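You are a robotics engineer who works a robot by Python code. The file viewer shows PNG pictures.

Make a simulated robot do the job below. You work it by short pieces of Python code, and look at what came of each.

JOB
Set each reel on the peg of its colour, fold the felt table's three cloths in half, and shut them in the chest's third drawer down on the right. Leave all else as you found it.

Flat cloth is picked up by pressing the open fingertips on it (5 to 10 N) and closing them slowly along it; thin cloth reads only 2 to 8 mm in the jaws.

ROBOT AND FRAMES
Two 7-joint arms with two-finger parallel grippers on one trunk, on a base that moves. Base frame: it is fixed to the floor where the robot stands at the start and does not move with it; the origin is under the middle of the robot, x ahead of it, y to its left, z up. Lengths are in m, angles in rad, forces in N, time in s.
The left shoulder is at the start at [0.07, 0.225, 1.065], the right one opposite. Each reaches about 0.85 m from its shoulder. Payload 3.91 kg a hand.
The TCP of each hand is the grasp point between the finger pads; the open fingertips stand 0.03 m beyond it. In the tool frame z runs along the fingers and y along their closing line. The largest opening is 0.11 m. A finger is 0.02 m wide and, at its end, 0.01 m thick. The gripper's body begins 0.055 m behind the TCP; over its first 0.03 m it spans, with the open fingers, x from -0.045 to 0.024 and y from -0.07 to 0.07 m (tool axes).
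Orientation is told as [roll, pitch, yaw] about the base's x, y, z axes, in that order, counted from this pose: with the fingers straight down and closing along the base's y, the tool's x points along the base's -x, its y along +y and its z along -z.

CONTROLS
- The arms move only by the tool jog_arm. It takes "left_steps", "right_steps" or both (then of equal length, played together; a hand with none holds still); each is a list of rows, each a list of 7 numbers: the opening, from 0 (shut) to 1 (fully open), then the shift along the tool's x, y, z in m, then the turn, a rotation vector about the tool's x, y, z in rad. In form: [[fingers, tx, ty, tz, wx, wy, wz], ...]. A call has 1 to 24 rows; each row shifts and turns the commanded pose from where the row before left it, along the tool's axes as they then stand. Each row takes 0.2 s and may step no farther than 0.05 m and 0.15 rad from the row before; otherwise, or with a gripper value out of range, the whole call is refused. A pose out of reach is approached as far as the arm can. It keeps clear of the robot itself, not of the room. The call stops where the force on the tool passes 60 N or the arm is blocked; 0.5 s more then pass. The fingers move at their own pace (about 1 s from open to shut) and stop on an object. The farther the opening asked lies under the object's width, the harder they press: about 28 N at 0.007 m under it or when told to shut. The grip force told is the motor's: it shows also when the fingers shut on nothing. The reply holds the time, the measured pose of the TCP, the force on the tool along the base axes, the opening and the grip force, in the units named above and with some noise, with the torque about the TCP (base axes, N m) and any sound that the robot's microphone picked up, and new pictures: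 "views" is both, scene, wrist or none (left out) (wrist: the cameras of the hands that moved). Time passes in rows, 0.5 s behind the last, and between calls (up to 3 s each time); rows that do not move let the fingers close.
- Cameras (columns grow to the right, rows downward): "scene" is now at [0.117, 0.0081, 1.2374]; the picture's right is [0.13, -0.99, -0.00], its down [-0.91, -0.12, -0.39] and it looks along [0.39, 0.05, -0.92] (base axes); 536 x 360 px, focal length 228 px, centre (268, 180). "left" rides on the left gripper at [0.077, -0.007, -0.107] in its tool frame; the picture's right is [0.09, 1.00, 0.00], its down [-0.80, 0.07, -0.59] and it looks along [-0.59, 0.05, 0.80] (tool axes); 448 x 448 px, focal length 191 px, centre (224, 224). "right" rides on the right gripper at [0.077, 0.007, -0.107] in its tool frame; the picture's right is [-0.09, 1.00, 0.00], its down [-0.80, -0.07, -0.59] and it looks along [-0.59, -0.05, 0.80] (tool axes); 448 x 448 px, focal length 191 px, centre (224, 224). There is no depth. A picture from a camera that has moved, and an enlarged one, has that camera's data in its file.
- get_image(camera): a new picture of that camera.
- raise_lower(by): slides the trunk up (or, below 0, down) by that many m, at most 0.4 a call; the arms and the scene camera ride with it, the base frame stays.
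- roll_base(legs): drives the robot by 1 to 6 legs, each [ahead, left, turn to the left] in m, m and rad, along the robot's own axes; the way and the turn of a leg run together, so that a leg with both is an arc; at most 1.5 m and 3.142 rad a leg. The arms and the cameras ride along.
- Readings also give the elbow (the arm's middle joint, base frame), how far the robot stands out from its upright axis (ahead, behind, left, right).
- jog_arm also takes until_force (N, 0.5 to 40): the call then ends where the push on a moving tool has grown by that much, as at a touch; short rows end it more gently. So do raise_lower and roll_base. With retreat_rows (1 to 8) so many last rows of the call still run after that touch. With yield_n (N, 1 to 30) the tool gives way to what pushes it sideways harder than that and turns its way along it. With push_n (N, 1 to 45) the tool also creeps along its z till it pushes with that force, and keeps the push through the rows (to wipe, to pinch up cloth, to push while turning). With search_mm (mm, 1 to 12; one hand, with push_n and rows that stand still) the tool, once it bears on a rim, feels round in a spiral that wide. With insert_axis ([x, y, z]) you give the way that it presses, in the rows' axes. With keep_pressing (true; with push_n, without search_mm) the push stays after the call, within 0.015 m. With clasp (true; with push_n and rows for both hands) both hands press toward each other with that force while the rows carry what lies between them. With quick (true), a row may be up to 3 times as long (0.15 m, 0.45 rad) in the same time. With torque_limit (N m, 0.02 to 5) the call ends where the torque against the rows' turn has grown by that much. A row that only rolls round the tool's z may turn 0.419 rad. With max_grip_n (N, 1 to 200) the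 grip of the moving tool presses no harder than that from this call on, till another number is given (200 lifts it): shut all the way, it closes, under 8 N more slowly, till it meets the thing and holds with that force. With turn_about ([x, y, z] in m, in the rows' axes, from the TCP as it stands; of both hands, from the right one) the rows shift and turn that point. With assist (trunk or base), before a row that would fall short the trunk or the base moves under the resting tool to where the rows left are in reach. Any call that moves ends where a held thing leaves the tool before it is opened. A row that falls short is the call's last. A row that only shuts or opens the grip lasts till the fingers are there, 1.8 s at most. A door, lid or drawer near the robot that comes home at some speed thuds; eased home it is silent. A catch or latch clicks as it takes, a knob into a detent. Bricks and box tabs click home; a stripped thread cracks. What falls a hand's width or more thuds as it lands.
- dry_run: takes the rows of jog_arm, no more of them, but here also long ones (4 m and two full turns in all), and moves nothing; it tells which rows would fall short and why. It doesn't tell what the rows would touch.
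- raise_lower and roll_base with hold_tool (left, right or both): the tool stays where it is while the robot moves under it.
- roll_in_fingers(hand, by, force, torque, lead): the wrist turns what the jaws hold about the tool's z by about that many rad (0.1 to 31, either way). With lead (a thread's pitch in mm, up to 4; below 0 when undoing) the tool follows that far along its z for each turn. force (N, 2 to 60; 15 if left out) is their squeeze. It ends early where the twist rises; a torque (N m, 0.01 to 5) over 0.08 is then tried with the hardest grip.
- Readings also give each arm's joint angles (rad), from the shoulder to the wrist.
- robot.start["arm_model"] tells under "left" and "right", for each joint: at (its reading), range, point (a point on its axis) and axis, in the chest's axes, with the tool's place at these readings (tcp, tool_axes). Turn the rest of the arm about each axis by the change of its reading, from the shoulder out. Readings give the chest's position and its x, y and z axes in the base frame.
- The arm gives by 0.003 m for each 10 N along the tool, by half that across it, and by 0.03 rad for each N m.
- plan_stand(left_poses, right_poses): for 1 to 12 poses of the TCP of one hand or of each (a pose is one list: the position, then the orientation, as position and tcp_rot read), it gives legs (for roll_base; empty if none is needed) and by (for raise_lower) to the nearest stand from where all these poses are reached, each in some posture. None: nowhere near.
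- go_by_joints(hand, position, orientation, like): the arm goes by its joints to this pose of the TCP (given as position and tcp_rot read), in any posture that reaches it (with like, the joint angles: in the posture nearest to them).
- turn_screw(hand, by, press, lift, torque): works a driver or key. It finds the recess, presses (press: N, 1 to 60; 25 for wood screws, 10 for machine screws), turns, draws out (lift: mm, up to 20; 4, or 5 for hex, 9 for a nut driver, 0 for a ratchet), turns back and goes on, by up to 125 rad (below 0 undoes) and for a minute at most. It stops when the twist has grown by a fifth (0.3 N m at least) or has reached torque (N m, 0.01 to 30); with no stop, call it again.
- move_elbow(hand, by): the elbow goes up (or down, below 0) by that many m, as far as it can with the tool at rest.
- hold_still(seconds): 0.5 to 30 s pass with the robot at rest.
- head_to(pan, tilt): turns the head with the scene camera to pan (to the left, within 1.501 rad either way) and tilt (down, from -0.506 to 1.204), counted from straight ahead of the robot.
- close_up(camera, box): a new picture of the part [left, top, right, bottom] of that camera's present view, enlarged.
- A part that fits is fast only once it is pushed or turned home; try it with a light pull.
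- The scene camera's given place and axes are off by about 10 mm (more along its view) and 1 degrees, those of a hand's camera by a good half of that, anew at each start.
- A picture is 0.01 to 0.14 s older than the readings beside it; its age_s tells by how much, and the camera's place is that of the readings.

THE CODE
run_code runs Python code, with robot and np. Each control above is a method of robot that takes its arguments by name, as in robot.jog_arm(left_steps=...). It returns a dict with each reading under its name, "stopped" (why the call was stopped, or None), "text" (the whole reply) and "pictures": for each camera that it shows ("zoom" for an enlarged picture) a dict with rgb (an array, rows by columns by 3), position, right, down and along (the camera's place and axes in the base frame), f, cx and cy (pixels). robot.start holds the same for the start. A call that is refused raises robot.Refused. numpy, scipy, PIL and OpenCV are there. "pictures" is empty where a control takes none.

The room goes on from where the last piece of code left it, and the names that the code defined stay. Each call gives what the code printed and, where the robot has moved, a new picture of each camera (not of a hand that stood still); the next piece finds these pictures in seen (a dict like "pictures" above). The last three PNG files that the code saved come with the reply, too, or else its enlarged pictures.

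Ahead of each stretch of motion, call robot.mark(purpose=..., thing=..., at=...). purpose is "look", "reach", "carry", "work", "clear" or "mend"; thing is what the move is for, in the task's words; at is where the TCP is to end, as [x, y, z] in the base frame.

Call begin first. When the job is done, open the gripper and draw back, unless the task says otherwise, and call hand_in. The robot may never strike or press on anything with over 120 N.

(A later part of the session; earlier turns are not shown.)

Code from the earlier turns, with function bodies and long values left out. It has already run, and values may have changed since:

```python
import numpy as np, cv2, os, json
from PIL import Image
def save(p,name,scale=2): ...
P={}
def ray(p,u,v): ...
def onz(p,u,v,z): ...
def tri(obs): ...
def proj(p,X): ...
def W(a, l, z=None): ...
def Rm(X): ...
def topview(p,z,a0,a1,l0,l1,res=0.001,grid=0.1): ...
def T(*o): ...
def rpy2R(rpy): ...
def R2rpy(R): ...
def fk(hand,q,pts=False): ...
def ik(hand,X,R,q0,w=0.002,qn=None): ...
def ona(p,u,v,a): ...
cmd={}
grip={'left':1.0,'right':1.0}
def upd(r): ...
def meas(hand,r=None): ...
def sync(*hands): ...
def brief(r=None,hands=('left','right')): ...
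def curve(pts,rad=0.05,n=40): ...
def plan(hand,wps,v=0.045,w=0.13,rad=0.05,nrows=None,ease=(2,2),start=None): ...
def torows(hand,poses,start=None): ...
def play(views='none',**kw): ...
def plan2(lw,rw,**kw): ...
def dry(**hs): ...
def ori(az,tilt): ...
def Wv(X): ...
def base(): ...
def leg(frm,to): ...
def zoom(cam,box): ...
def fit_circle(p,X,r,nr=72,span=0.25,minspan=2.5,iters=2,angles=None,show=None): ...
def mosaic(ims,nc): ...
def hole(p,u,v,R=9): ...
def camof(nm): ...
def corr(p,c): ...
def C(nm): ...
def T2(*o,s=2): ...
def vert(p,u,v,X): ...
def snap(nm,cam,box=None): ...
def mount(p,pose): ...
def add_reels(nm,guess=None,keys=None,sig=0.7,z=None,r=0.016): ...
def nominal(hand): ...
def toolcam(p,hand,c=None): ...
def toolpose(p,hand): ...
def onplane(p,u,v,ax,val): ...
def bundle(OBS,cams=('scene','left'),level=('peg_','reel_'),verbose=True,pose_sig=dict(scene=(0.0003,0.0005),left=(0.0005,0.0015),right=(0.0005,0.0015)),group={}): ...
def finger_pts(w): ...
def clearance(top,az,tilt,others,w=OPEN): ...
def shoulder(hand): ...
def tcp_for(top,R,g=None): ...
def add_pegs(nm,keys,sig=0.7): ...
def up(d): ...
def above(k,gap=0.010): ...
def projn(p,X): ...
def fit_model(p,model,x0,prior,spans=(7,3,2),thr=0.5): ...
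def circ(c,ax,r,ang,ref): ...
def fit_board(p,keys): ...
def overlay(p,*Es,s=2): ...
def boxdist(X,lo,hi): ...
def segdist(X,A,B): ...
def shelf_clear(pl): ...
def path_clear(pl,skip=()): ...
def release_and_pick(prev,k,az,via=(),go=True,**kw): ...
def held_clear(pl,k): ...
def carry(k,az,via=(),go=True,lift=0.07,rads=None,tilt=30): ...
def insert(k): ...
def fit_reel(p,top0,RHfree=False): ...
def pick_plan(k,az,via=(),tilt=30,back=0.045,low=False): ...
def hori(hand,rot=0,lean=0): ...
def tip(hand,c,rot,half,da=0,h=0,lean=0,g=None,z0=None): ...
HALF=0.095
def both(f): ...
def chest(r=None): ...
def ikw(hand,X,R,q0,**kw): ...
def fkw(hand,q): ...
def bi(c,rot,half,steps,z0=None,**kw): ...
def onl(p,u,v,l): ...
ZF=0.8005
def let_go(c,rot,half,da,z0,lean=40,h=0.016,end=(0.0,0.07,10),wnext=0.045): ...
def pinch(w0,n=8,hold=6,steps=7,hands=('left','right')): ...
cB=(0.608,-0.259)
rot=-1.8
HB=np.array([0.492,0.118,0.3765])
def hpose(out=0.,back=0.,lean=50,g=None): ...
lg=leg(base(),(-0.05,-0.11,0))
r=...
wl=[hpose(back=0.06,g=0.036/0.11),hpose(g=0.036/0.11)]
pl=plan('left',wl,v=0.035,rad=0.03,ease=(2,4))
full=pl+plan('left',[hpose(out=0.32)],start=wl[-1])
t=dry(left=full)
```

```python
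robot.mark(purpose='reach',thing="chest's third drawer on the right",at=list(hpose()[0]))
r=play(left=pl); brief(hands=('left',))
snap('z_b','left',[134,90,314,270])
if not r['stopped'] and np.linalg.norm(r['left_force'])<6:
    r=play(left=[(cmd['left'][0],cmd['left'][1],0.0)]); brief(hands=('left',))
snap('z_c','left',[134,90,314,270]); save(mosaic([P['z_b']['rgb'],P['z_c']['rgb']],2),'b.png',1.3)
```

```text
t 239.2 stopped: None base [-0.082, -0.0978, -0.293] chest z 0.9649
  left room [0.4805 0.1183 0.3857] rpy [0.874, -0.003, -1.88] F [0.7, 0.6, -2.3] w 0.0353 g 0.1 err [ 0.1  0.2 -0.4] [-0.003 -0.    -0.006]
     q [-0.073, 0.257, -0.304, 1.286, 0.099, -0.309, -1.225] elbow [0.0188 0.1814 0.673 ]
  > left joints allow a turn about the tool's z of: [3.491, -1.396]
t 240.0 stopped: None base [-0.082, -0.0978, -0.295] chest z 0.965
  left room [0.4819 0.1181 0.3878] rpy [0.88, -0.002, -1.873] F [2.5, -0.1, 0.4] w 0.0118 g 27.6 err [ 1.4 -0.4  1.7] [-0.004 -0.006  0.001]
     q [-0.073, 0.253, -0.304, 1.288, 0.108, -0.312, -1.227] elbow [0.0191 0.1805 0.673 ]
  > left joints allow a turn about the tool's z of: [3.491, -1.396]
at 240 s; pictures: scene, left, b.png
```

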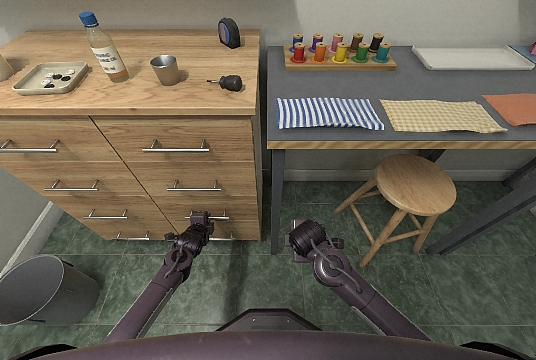

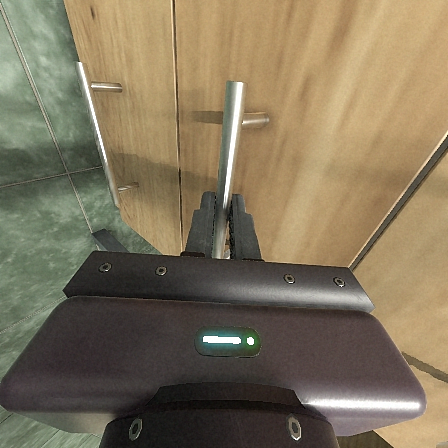

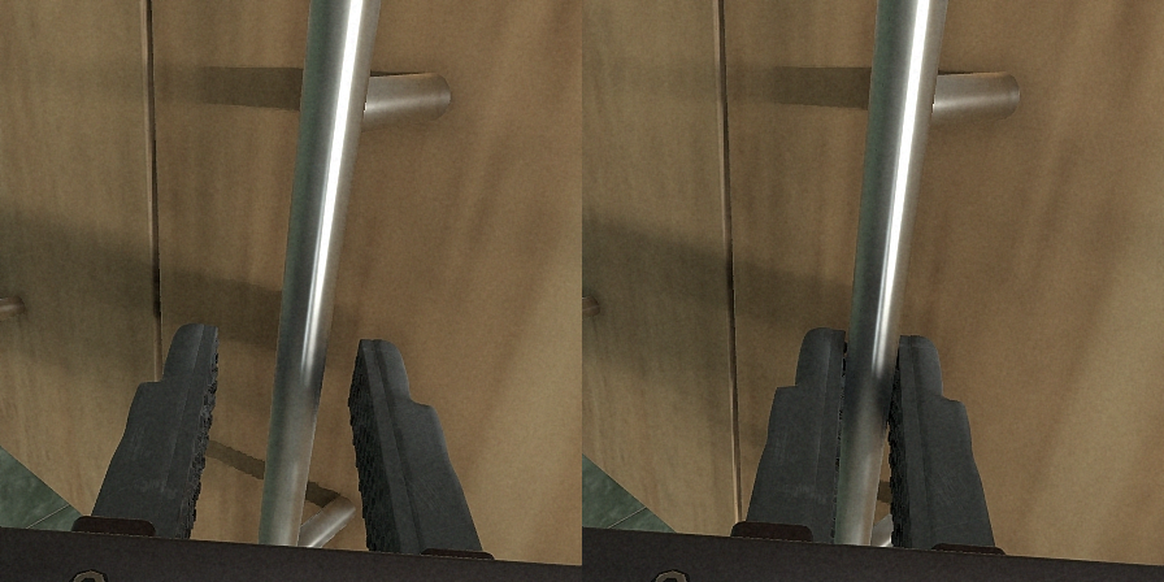

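```python
HB[2]+=0.0012; HB[0]+=0.001
robot.mark(purpose='work',thing="chest's third drawer on the right",at=list(hpose(out=0.30)[0]))
r=play(left=[hpose(out=o,g=0.) for o in (0.005,0.010,0.015,0.02)],until_force=25); brief(hands=('left',))
if not r['stopped'] and r['left_width']>0.01:
    r=play(left=plan('left',[hpose(out=0.20,g=0.)],v=0.02,ease=(2,3))); brief(hands=('left',))
snap('s10','scene',[100,150,300,290]); save(P['s10'],'a.png',2)
```

```text
t 241.3 stopped: None base [-0.082, -0.0978, -0.293] chest z 0.9649
  left room [0.4666 0.1183 0.3877] rpy [0.881, 0.0, -1.873] F [9.0, -3.3, -4.2] w 0.0118 g 28.1 err [ 4.9 -1.4  0.4] [-0.002 -0.008  0.001]
     q [-0.122, 0.265, -0.305, 1.337, 0.124, -0.309, -1.227] elbow [0.0043 0.1843 0.674 ]
  > left joints allow a turn about the tool's z of: [3.491, -1.396]
t 244.0 stopped: None base [-0.082, -0.0978, -0.293] chest z 0.9651
  left room [0.2864 0.1198 0.3878] rpy [0.881, 0.0, -1.875] F [7.9, -2.7, -1.6] w 0.0118 g 27.7 err [ 4.8 -1.2  0.5] [-0.002 -0.008 -0.001]
     q [-0.635, 0.356, -0.309, 1.677, 0.291, -0.15, -1.248] elbow [-0.132   0.2096  0.726 ]
  > left joints allow a turn about the tool's z of: [2.269, -1.92]
at 244 s; pictures: scene, left, a.png
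```

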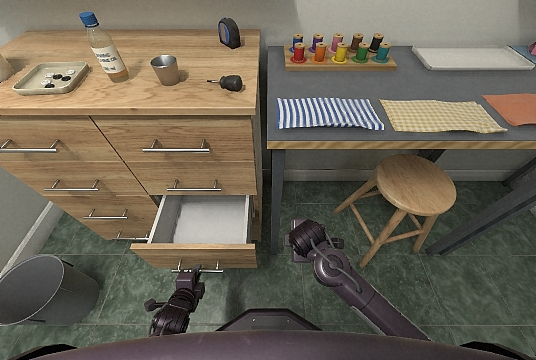

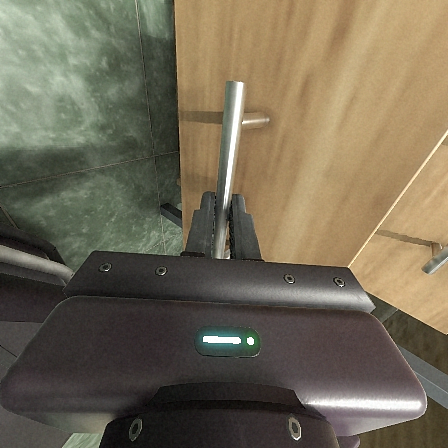

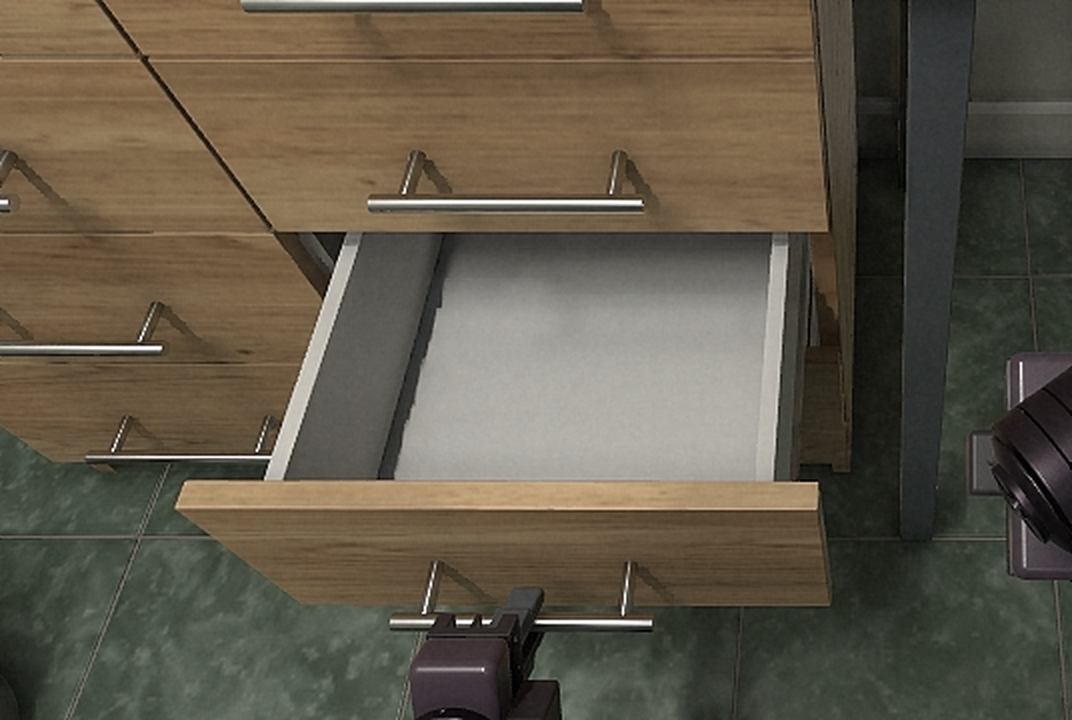

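```python
pl=[hpose(out=o,g=0.) for o in np.arange(0.21,0.3301,0.01)]
t=dry(left=pl); print(t)
if 'every row' in t:
    r=play(left=pl,until_force=10); brief(hands=('left',))
snap('z_d11','scene',[100,170,290,297]); save(P['z_d11'],'a.png',2)
```

```text
every row is in reach
t 249.6 stopped: None base [-0.082, -0.0978, -0.293] chest z 0.9653
  left room [0.1564 0.1209 0.3878] rpy [0.883, -0.002, -1.874] F [5.3, -2.6, -0.3] w 0.0118 g 28.0 err [ 4.8 -0.9  0.5] [-0.005 -0.009  0.   ]
     q [-0.942, 0.372, -0.325, 1.731, 0.405, 0.094, -1.257] elbow [-0.1961  0.214   0.785 ]
  > left joints allow a turn about the tool's z of: [2.094, -2.793]
at 250 s; pictures: scene, left, a.png
```

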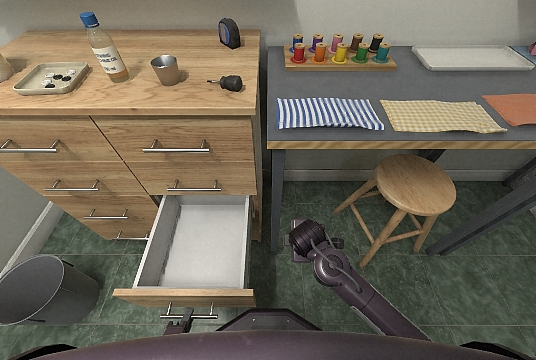

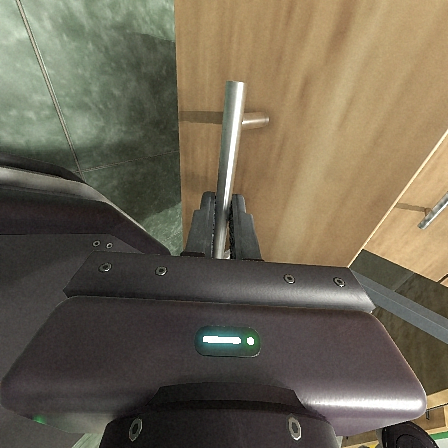

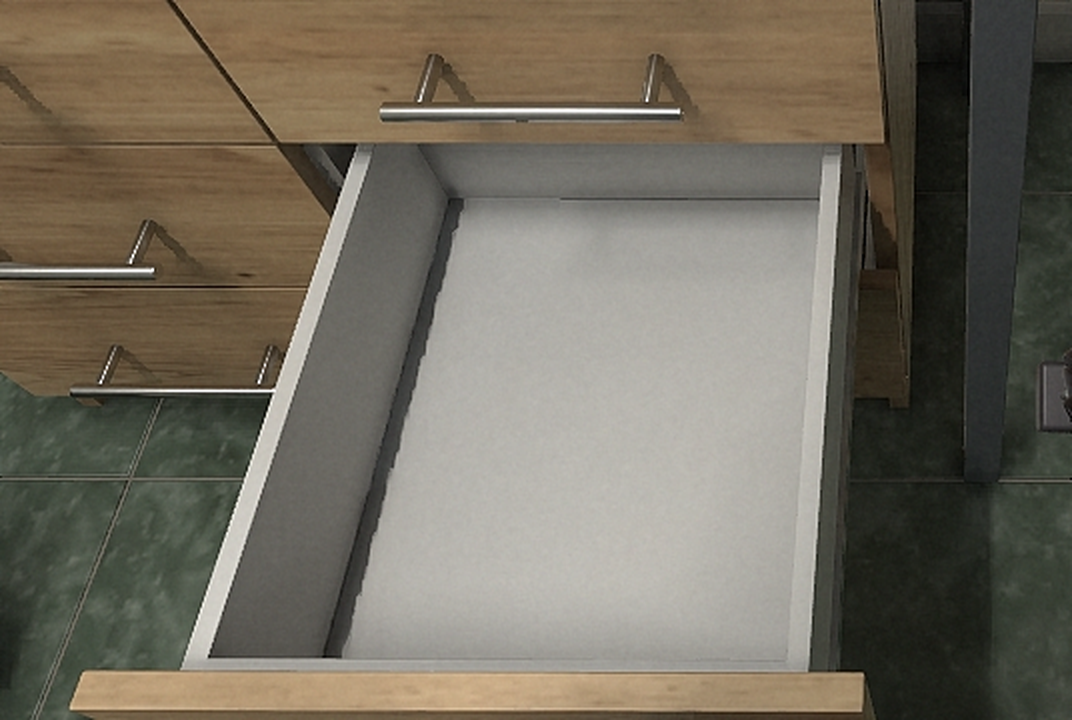

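```python
p=C('z_d11')
print('front panel top',[Rm(onz(p,u/2,v/2,0.473)) for u,v in ((85,672),(864,675),(70,709),(864,711))])
for z in (0.41,0.42,0.43,0.44,0.45):
    a=[Rm(onz(p,u/2,v/2,z)) for u,v in ((210,657),(374,147),(789,660),(824,147),(182,668),(808,668))]
    print(z,np.round([x[:2] for x in a],3).tolist(),'centre',round((a[0][1]+a[2][1])/2,4),round((a[1][1]+a[3][1])/2,4))
for l in (0.262,0.267,0.272): print(l,onl(p,324/2,657/2,l),onl(p,449/2,198/2,l))
```

```text
front panel top [array([0.2248, 0.3111, 0.473 ]), array([ 0.221 , -0.0715,  0.473 ]), array([0.2083, 0.3117, 0.473 ]), array([ 0.2051, -0.0721,  0.473 ])]
0.41 [[0.245, 0.286], [0.574, 0.284], [0.242, -0.027], [0.571, -0.028], [0.24, 0.299], [0.238, -0.037]] centre 0.1293 0.1279
0.42 [[0.243, 0.28], [0.567, 0.279], [0.24, -0.028], [0.565, -0.03], [0.238, 0.293], [0.236, -0.038]] centre 0.1261 0.1247
0.43 [[0.241, 0.275], [0.561, 0.274], [0.237, -0.029], [0.558, -0.031], [0.236, 0.288], [0.233, -0.04]] centre 0.1228 0.1214
0.44 [[0.239, 0.27], [0.554, 0.268], [0.235, -0.03], [0.552, -0.032], [0.233, 0.282], [0.231, -0.041]] centre 0.1196 0.1182
0.45 [[0.236, 0.264], [0.547, 0.263], [0.233, -0.032], [0.545, -0.033], [0.231, 0.277], [0.229, -0.042]] centre 0.1163 0.115
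0.262 [0.2634 0.262  0.3262] [0.5852 0.262  0.3228]
0.267 [0.2658 0.267  0.3152] [0.5919 0.267  0.3117]
0.272 [0.2682 0.272  0.3042] [0.5986 0.272  0.3006]
at 250 s; pictures: none, as the robot has not moved
```

```python
snap('z_rh','scene',[275,205,365,265])
def draw_tool(nm,hand,pose,s=2):
    p=C(nm); im=np.array(Image.fromarray(p['rgb']).resize((p['rgb'].shape[1]*s,p['rgb'].shape[0]*s),Image.LANCZOS)); X,R=pose
    tc=toolcam(P['l0'],hand); o=tc['position']; B=np.array([tc['right'],tc['down'],tc['along']]).T
    def box(o,B,lo,hi,col):
        cs=np.array([[x,y,z] for x in (lo[0],hi[0]) for y in (lo[1],hi[1]) for z in (lo[2],hi[2])]); uv=projn(p,(cs@B.T+o)@R.T+X)*s
        for i in range(8):
            for j in range(i):
                if bin(i^j).count('1')==1: cv2.line(im,tuple(uv[i].astype(int)),tuple(uv[j].astype(int)),col,1)
    box(o,B,(-0.014,-0.014,-0.022),(0.014,0.014,0),(0,255,0))
    box(np.zeros(3),np.eye(3),(-0.024,-0.07,-0.115),(0.024,0.07,-0.055),(255,255,0))
    return im
save(draw_tool('z_rh','right',meas('right')),'a.png',1)
save(draw_tool('z_ch9','left',tip('left',cB,rot,HALF,-0.092,0.016,40,z0=ZF)[:2])[:450,600:],'b.png',2)
```

```text
at 250 s; pictures: a.png, b.png
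```

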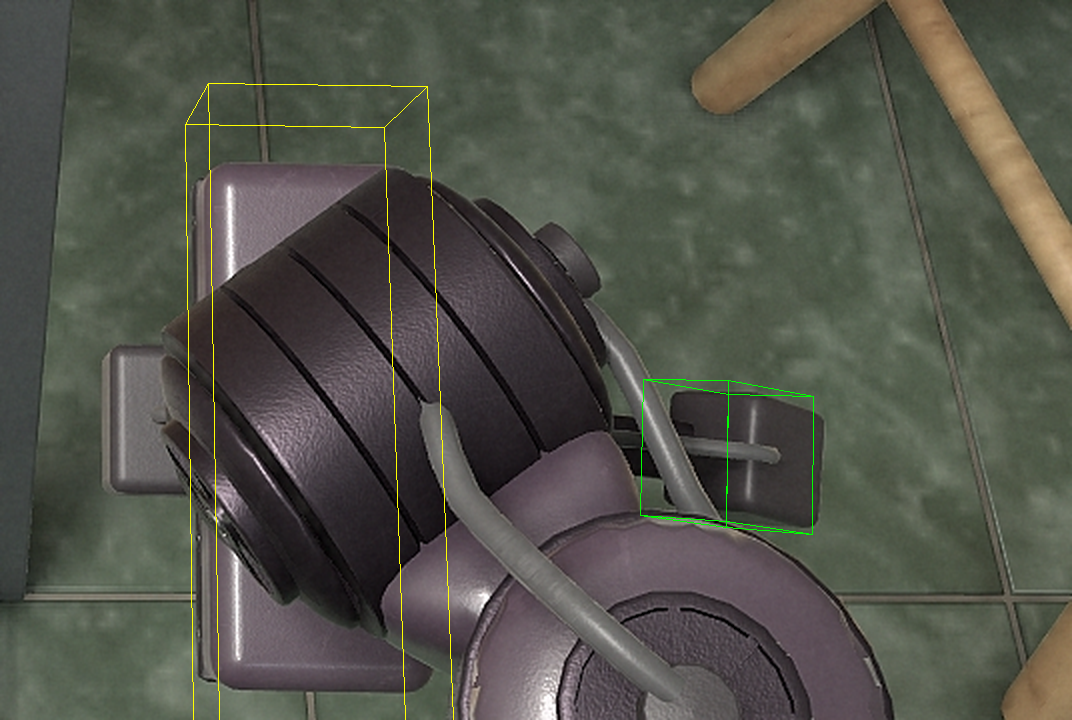

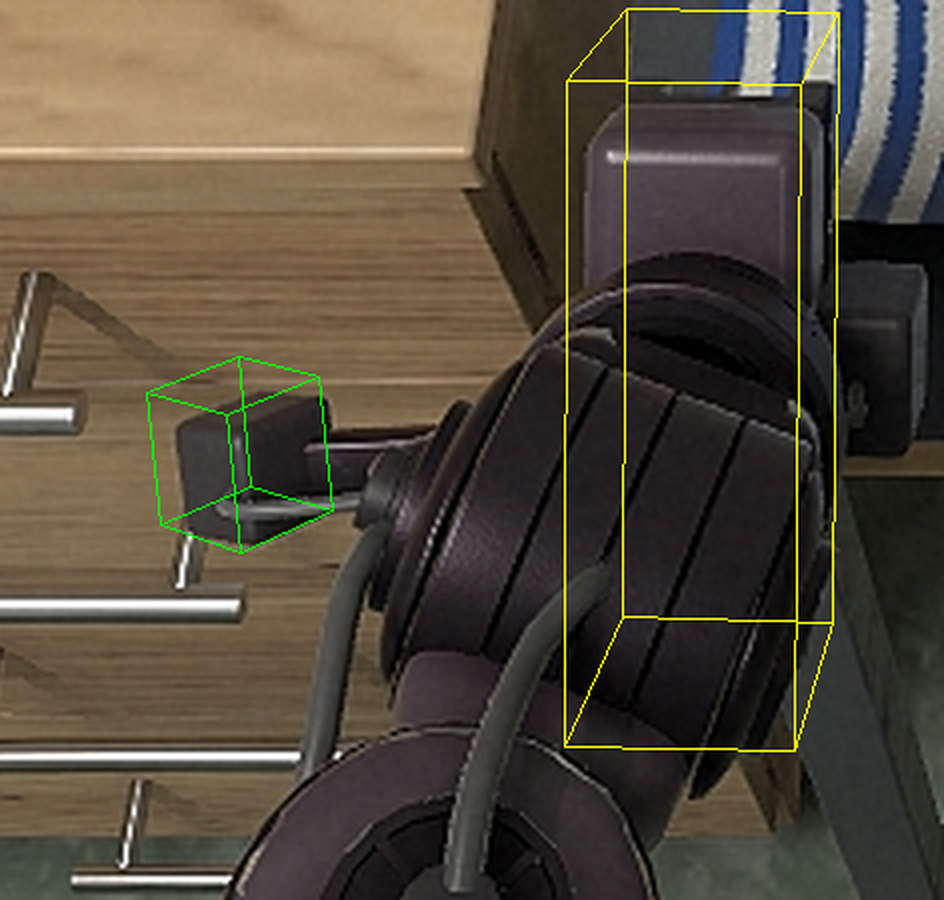

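```python
OUT=0.325
robot.mark(purpose='clear',thing="chest's third drawer on the right",at=list(hpose(out=OUT,back=0.05)[0]))
g=0.034/0.11
play(left=[hpose(out=OUT+0.002,g=g)])
X1,R1,_=hpose(out=OUT,back=0.045)
pl=plan('left',[(X1,R1,g),(X1+W(0.02,0.0,0.085),hori('left',0,35),g)],v=0.025,rad=0.02)
t=dry(left=pl); print(t)
if 'every row' in t:
    r=play(left=pl); brief(hands=('left',))
    robot.mark(purpose='reach',thing='striped cloth',at=list(W(0.51,-0.17,0.84)))
    r=upd(robot.raise_lower(by=0.39)); sync(); brief()
    lg=leg(base(),(-0.045,-0.255,0)); r=upd(robot.roll_base(legs=[lg])); sync(); print(base(),r['stopped'])
    snap('z_b12','scene',[215,160,345,247]); save(topview(C('z_b12'),ZF+0.003,0.44,0.70,-0.42,-0.08,0.0004,0.05),'a.png',1)
```

```text
every row is in reach
t 253.0 stopped: None base [-0.082, -0.0978, -0.293] chest z 0.9649
  left room [0.142  0.1208 0.5007] rpy [0.607, 0.0, -1.867] F [0.0, 0.0, -1.4] w 0.0336 g 0.0 err [ 0.   0.2 -0.6] [0.001 0.004 0.001]
     q [-1.159, 0.792, -0.394, 2.295, 0.606, -0.48, -1.161] elbow [-0.1698  0.3193  0.862 ]
  > left joints allow a turn about the tool's z of: [1.92, -4.189]
t 258.1 stopped: None base [-0.082, -0.0978, -0.293] chest z 1.3551
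  left room [0.1428 0.1213 0.8898] rpy [0.609, 0.0, -1.867] F [0.4, 0.1, -1.0] w 0.0336 g 0.0 err [0. 0. 0.] [0. 0. 0.]
     q [-1.155, 0.789, -0.394, 2.29, 0.604, -0.476, -1.159] elbow [-0.1698  0.3193  1.251 ]
  right room [ 0.3475 -0.2012  0.8882] rpy [-0.347, 0.0, 1.25] F [0.3, -0.6, 0.4] w 0.0451 g 0.1 err [0. 0. 0.] [0. 0. 0.]
     q [-0.098, 0.363, -0.693, 1.923, 0.173, -1.36, -0.949] elbow [ 0.0081 -0.4336  1.07  ]
[-0.0445 -0.2532 -0.1314] None
at 260 s; pictures: scene, right, left, a.png
```

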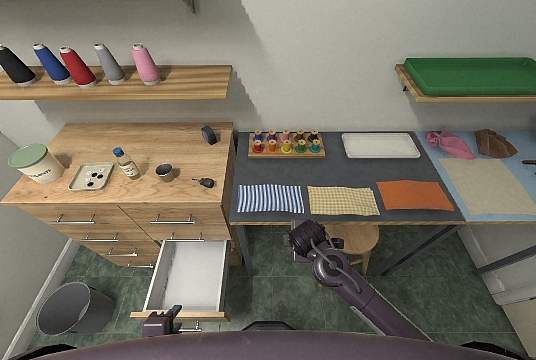

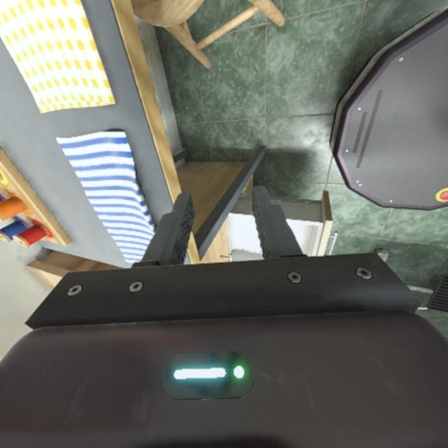

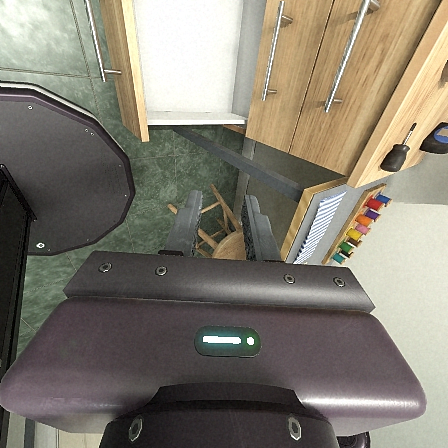

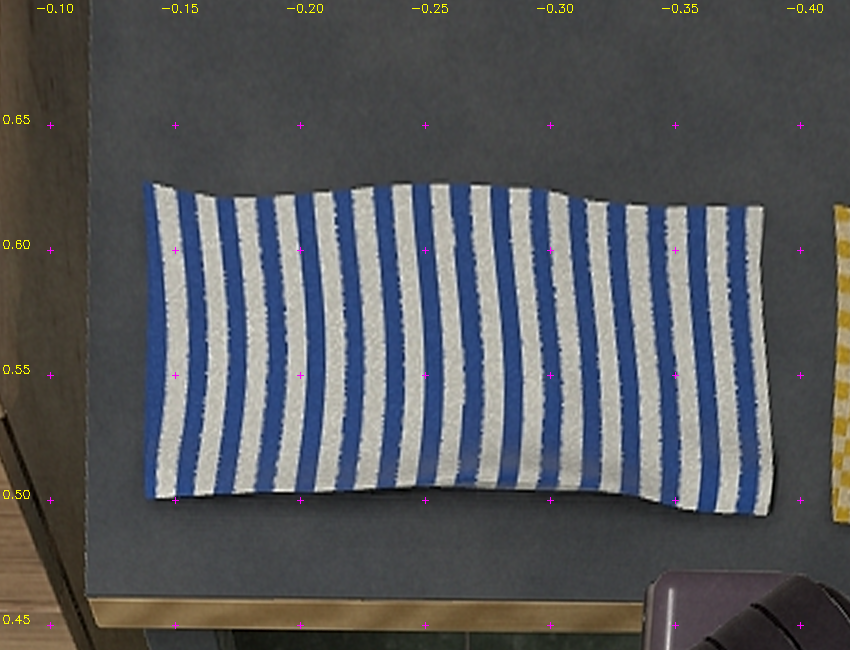

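```python
snap('z_y12','scene',[298,160,398,227]); snap('z_o12','scene',[365,160,465,227])
save(mosaic([topview(C('z_y12'),ZF+0.003,0.44,0.68,-0.70,-0.38,0.0005,0.05),topview(C('z_o12'),ZF+0.003,0.44,0.68,-0.98,-0.66,0.0005,0.05)],2),'a.png',1)
fB=(0.4985,-0.263); rot=-1.5; HALF=0.092; WF=0.030/0.11
lw=[tip('left',fB,rot,HALF+0.01,-0.04,0.075,10,WF,ZF),tip('left',fB,rot,HALF,0.006,0.02,3,WF,ZF)]
rw=[tip('right',fB,rot,HALF,-0.04,0.06,10,WF,ZF),tip('right',fB,rot,HALF,0.006,0.02,3,WF,ZF)]
pl=plan2(lw,rw,rad=0.04,ease=(2,3)); t=dry(**pl); print(len(pl['left']),t)
if 'every row' in t:
    robot.mark(purpose='reach',thing='striped cloth',at=list(lw[-1][0]))
    r=play(**pl); brief()
    snap('z_b','left',[144,110,304,270]); snap('z_c','right',[144,110,304,270])
    save(mosaic([P['z_b']['rgb'],P['z_c']['rgb']],2),'b.png',1.3)
```

```text
12 every row is in reach
t 263.3 stopped: None base [-0.1166, -0.2291, -0.299] chest z 1.3551
  left room [ 0.5051 -0.1708  0.8504] rpy [0.051, 0.0, -1.894] F [-0.2, -1.6, 1.1] w 0.0307 g 0.0 err [-0.1  0.4 -0.1] [ 0.     0.001 -0.   ]
     q [0.372, -0.08, -0.283, 1.134, -0.138, -1.457, -1.162] elbow [ 0.1514 -0.0573  1.084 ]
  right room [ 0.5006 -0.3546  0.8499] rpy [-0.054, 0.002, 1.251] F [0.0, 0.1, 1.6] w 0.0293 g 0.1 err [ 0.2  0.4 -0.6] [-0.002 -0.001  0.003]
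     q [0.339, -0.066, -0.264, 1.176, -0.073, -1.466, -1.208] elbow [ 0.1415 -0.4524  1.08  ]
  > left joints allow a turn about the tool's z of: [4.189, -0.698]
  > right joints allow a turn about the tool's z of: [1.047, -4.189]
at 263 s; pictures: scene, right, left, a.png, b.png
```

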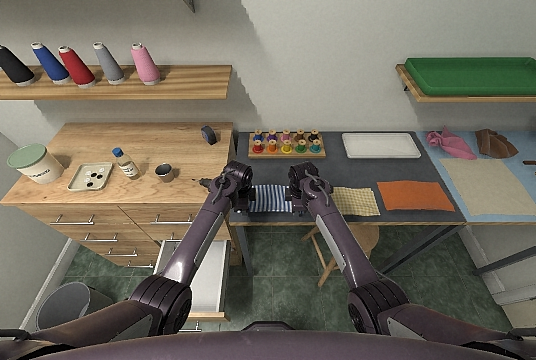

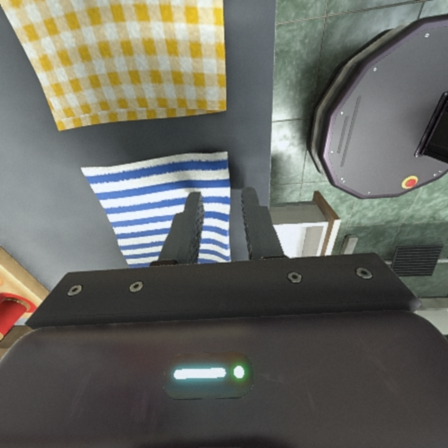

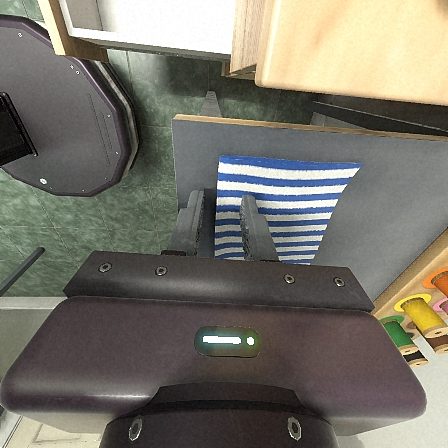

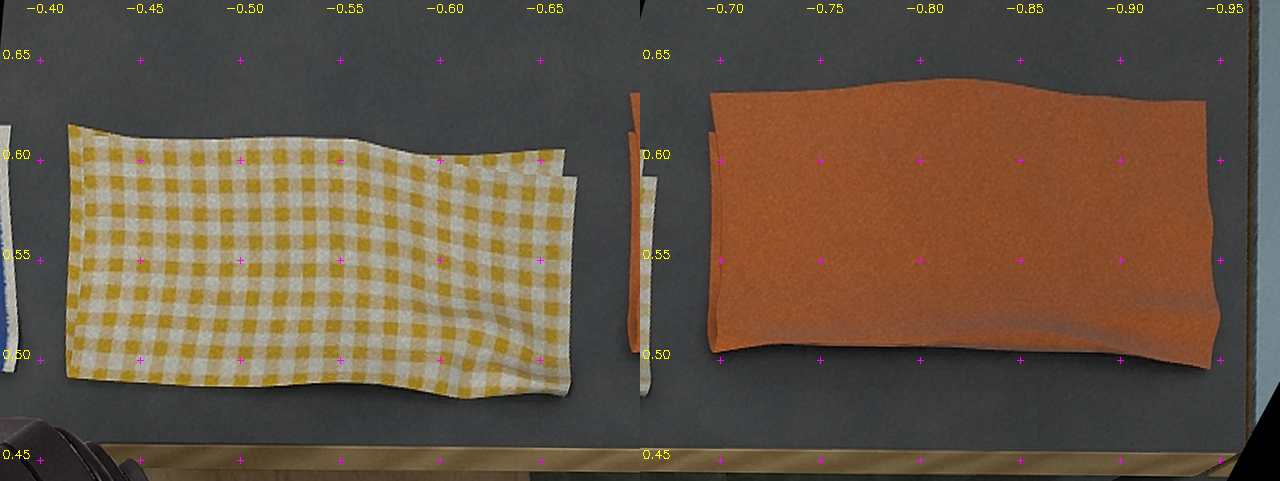

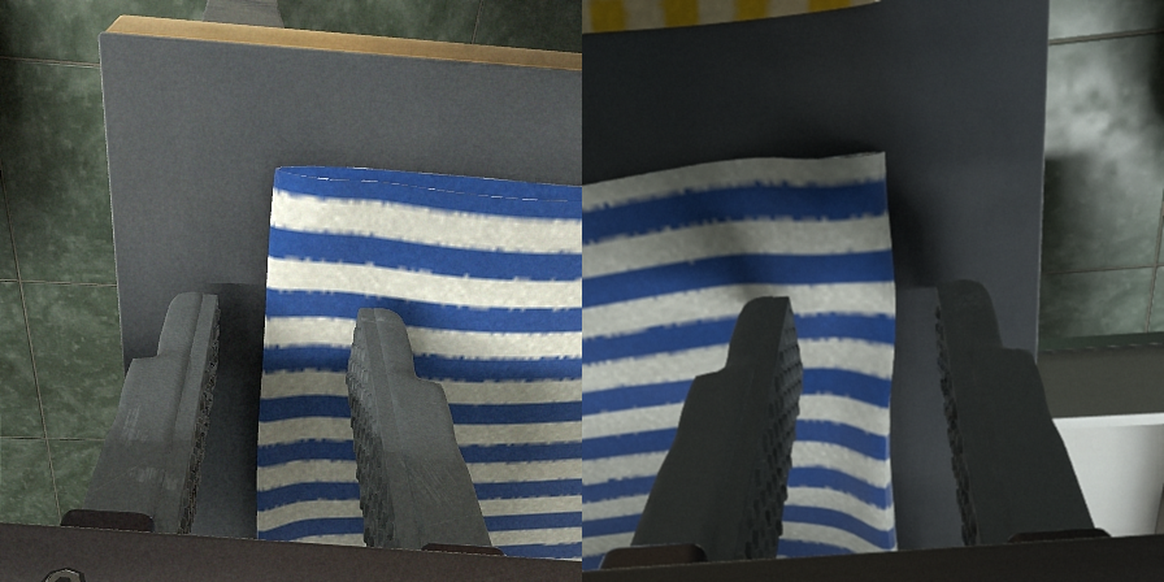

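```python
def fold_pinch(f,rot,half,da0,shift,w0,n=6,lean=3,hold=4,steps=7):
    r=play(**bi(f,rot,half,[(da0,0.004,lean,w0)],z0=ZF,v=0.008,ease=(0,1)))
    pl={h:[tip(h,f,rot,half,da0,0.004,lean,w0,ZF)]*hold+[tip(h,f,rot,half,da0+shift*s,0.004,lean,w0*(1-s),ZF) for s in np.linspace(0,1,steps+1)[1:]]+[tip(h,f,rot,half,da0+shift,0.004,lean,0.,ZF)] for h in ('left','right')}
    r=play(push_n=n,**pl); brief()
    for h in pl: grip[h]=0.
    # ease off the table, keeping the jaws shut
    sync(); r=play(**{h:[(cmd[h][0]+up(z),cmd[h][1],0.) for z in (0.003,0.005,0.005)] for h in pl}); sync(); brief()
robot.mark(purpose='work',thing='striped cloth',at=list(tip('left',fB,rot,HALF,0.02,0,3,z0=ZF)[0]))
fold_pinch(fB,rot,HALF,0.0065,0.013,WF)
snap('z_b','left',[164,130,284,250]); snap('z_c','right',[164,130,284,250])
save(mosaic([P['z_b']['rgb'],P['z_c']['rgb']],2),'b.png',1.3)
snap('z_a','scene',[215,160,335,240]); save(P['z_a'],'a.png',1.5)
```

```text
t 266.9 stopped: None base [-0.1166, -0.2291, -0.299] chest z 1.3551
  left room [ 0.5179 -0.1714  0.8316] rpy [0.054, -0.002, -1.895] F [-0.9, 0.0, 5.0] w 0.0024 g 2.7 err [-0.8  0.4 -2.9] [-0.002 -0.001 -0.001]
     q [0.442, -0.089, -0.283, 0.981, -0.138, -1.374, -1.164] elbow [ 0.1699 -0.0599  1.094 ]
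  right room [ 0.5144 -0.354   0.8315] rpy [-0.051, -0.004, 1.251] F [1.1, -0.1, 4.5] w 0.0022 g 27.7 err [ 0.8  1.3 -3. ] [0.004 0.    0.003]
     q [0.412, -0.082, -0.248, 1.023, -0.082, -1.389, -1.211] elbow [ 0.1612 -0.4485  1.089 ]
  > left joints allow a turn about the tool's z of: [4.189, -0.698]
  > right joints allow a turn about the tool's z of: [0.873, -4.189]
t 267.6 stopped: None base [-0.1165, -0.2292, -0.299] chest z 1.355
  left room [ 0.5181 -0.1711  0.8344] rpy [0.054, -0.002, -1.895] F [-0.8, -2.2, 0.1] w 0.0024 g 2.7 err [0. 0. 0.] [0. 0. 0.]
     q [0.429, -0.087, -0.281, 1.009, -0.141, -1.388, -1.162] elbow [ 0.1677 -0.0596  1.092 ]
  right room [ 0.5146 -0.3547  0.834 ] rpy [-0.051, -0.004, 1.251] F [2.0, -0.7, -0.2] w 0.0022 g 27.7 err [0. 0. 0.] [0. 0. 0.]
     q [0.401, -0.08, -0.248, 1.045, -0.084, -1.4, -1.21] elbow [ 0.1583 -0.4494  1.0881]
  > left joints allow a turn about the tool's z of: [4.189, -0.698]
  > right joints allow a turn about the tool's z of: [0.873, -4.189]
at 268 s; pictures: scene, right, left, b.png, a.png
```

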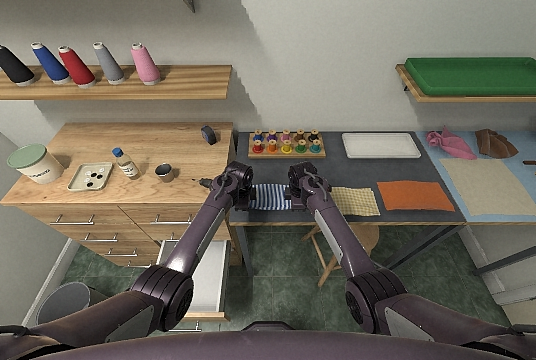

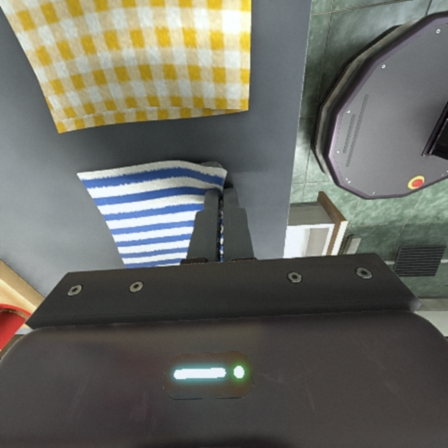

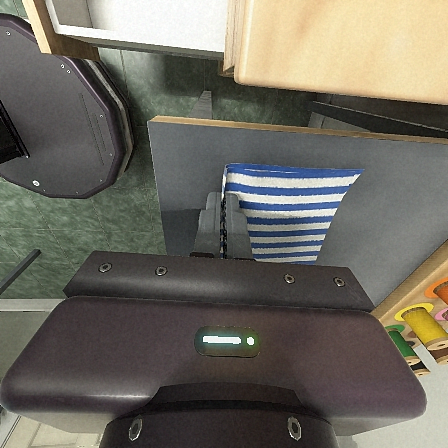

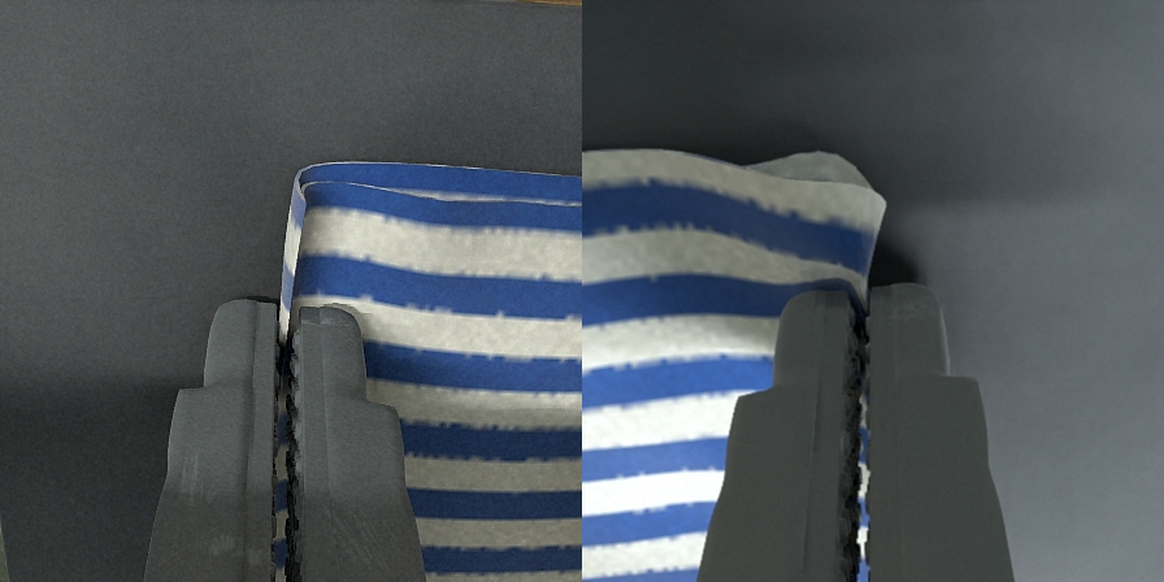

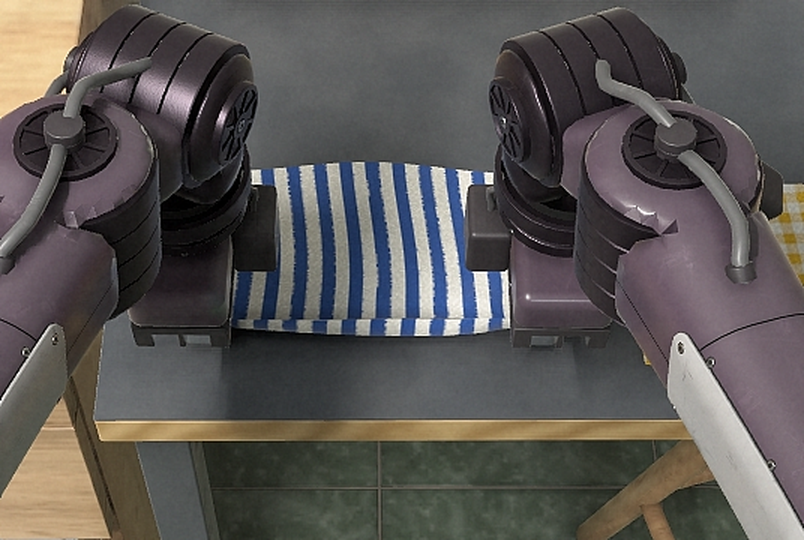

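```python
r=play(max_grip_n=22,**{h:[(cmd[h][0]+up(z),cmd[h][1],0.) for z in (0.001,0.002,0.004,0.007)] for h in ('left','right')}); brief()
```

```text
t 268.7 stopped: None base [-0.1166, -0.2291, -0.299] chest z 1.3551
  left room [ 0.5193 -0.1715  0.8415] rpy [0.054, -0.002, -1.895] F [-1.1, -2.7, -0.2] w 0.0022 g 28.1 err [ 1.1 -0.7  0.1] [0. 0. 0.]
     q [0.429, -0.089, -0.278, 1.028, -0.145, -1.407, -1.161] elbow [ 0.1677 -0.0596  1.092 ]
  right room [ 0.5153 -0.3555  0.8409] rpy [-0.049, -0.004, 1.251] F [1.8, 0.4, -1.4] w 0.0022 g 28.0 err [ 0.5 -0.9 -0.1] [0.001 0.002 0.   ]
     q [0.4, -0.079, -0.244, 1.068, -0.087, -1.421, -1.21] elbow [ 0.1583 -0.4494  1.0881]
  > left joints allow a turn about the tool's z of: [4.189, -0.873]
  > right joints allow a turn about the tool's z of: [0.873, -4.189]
at 269 s; pictures: scene, right, left
```

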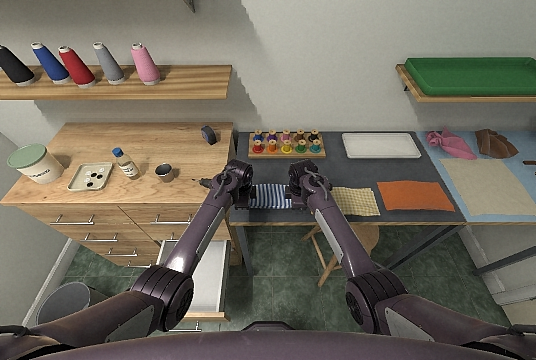

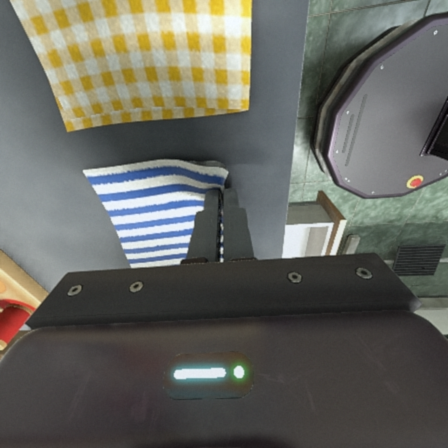

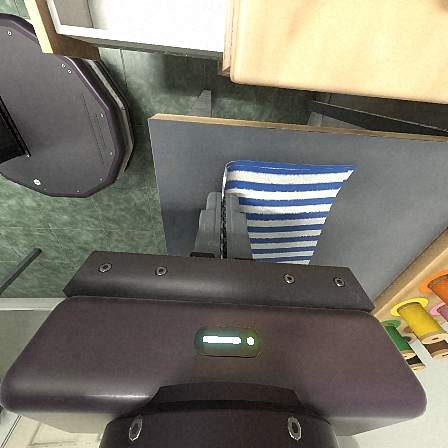

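```python
snap('z_bl','left',[0,10,190,200]); snap('z_br','right',[268,10,448,200])
save(mosaic([P['z_bl']['rgb'],P['z_br']['rgb']],2),'c.png',1.3)
pl=bi(fB,rot,HALF,[(0.015,0.10,12,0),(-0.03,0.135,17,0),(-0.09,0.135,20,0)],z0=ZF,v=0.025,rad=0.04)
t=dry(**pl); print(len(pl['left']),t)
if 'every row' in t:
    robot.mark(purpose='carry',thing='striped cloth',at=list(W(0.34,0.21,0.36)))
    r=play(max_grip_n=200,**pl); brief()
    snap('z_a','scene',[205,160,335,270]); snap('z_b','left',[134,90,314,270]); snap('z_c','right',[134,90,314,270])
    save(P['z_a'],'a.png',1.5); save(mosaic([P['z_b']['rgb'],P['z_c']['rgb']],2),'b.png',1.3)
```

```text
11 every row is in reach
t 271.4 stopped: None base [-0.1166, -0.2291, -0.299] chest z 1.3551
  left room [ 0.4015 -0.1686  0.9644] rpy [0.344, -0.002, -1.894] F [2.3, -2.3, -1.0] w 0.0022 g 27.8 err [ 0.8 -0.4  0.7] [-0.     0.005 -0.   ]
     q [-0.016, 0.192, -0.483, 1.977, -0.124, -1.566, -0.949] elbow [0.0388 0.0202 1.059 ]
  right room [ 0.3959 -0.3516  0.9641] rpy [-0.351, 0.004, 1.243] F [1.0, -1.3, -0.3] w 0.0022 g 27.9 err [0.2 0.7 0.4] [-0.004 -0.001 -0.005]
     q [-0.03, 0.237, -0.506, 2.005, -0.028, -1.564, -0.965] elbow [ 0.0318 -0.5382  1.061 ]
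  > left joints allow a turn about the tool's z of: [2.967, -5.061]
  > right joints allow a turn about the tool's z of: [5.061, -2.967]
at 272 s; pictures: scene, right, left, c.png, a.png, b.png
```

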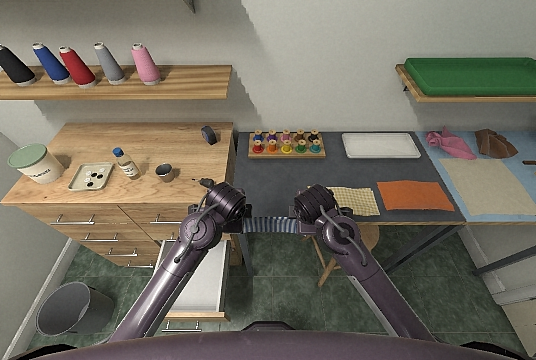

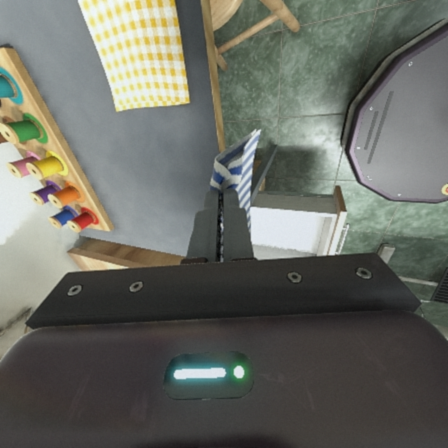

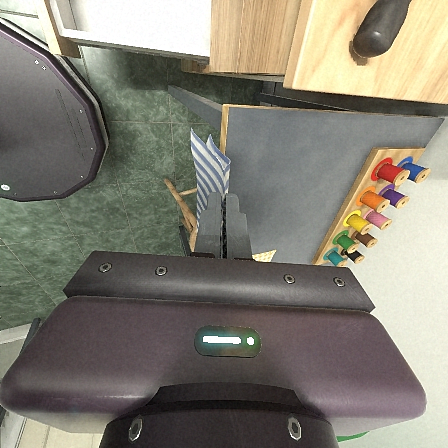

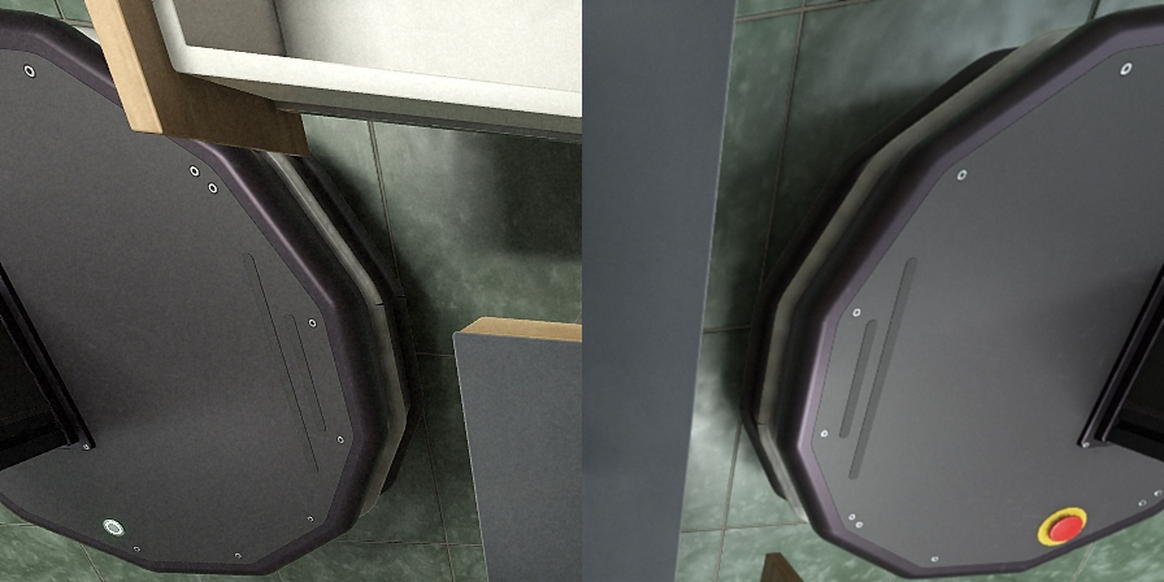

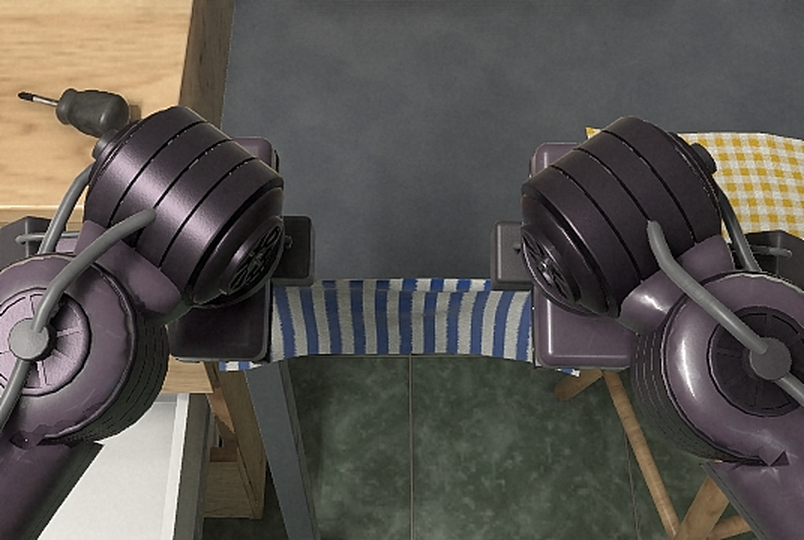

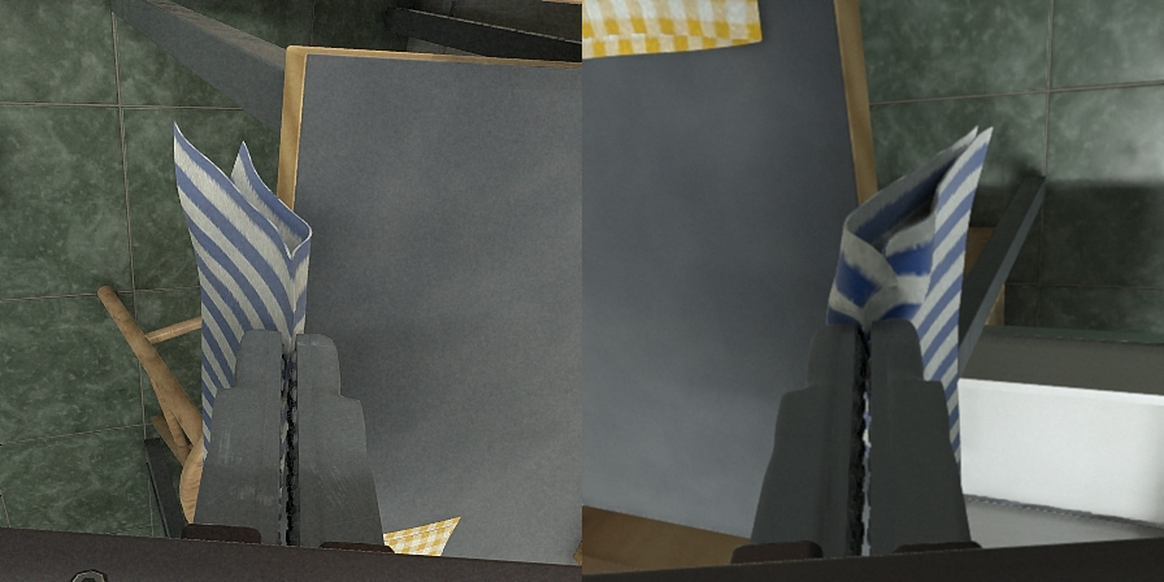

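```python
zs=[]
for (u,v),(u2,v2) in (((312,323),(824,434)),((341,439),(857,312)),((213,188),(852,517))):
    X,e=tri([(C('z_bl'),u/1.3,v/1.3),(C('z_br'),(u2-582.4)/1.3,v2/1.3)]); print(Rm(X),e); zs.append(X[2])
print('column foot',Rm(tri([(C('z_bl'),95/1.3,446/1.3),(C('z_br'),(1078-582.4)/1.3,443/1.3)])[0]))
def mid(): return Rm((cmd['left'][0]+0.03*cmd['left'][1][:,2]+cmd['right'][0]+0.03*cmd['right'][1][:,2])/2)
print(mid(),base())
if max(zs)<0.33:
    dl=0.119-mid()[1]
    lg=leg(base(),(-0.06,base()[1]+dl,0)); print(lg)
    if max(zs)<0.26:
        r=upd(robot.roll_base(legs=[lg])); sync(); print(base(),r['stopped'],mid()); brief()
```

```text
[ 0.1733 -0.2021  0.2585] [0.0014 0.0014]
[ 0.1666 -0.3194  0.2526] [0.0018 0.0018]
[ 0.1192 -0.0991  0.2593] [0.0023 0.0023]
column foot [ 0.1031 -0.2559  0.4897]
[ 0.4085 -0.2606  0.9355] [-0.0445 -0.2532 -0.1314]
[-0.015912673128578803, 0.37962615557563706, 0.0022940271609639407]
[-0.0591  0.13   -0.1887] None [0.394  0.1204 0.9357]
t 275.2 stopped: None base [-0.0185, 0.1416, -0.3] chest z 1.3551
  left room [0.3866 0.2122 0.9641] rpy [0.344, -0.002, -1.892] F [1.8, -2.2, -2.5] w 0.0022 g 28.0 err [0. 0. 0.] [0. 0. 0.]
     q [-0.016, 0.192, -0.483, 1.977, -0.124, -1.566, -0.949] elbow [0.024  0.4005 1.059 ]
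  right room [0.3811 0.0293 0.9638] rpy [-0.351, 0.004, 1.244] F [0.0, -1.9, 0.2] w 0.0022 g 28.1 err [0. 0. 0.] [0. 0. 0.]
     q [-0.03, 0.239, -0.508, 2.005, -0.028, -1.566, -0.965] elbow [ 0.0182 -0.1586  1.061 ]
at 275 s; pictures: scene, right, left
```

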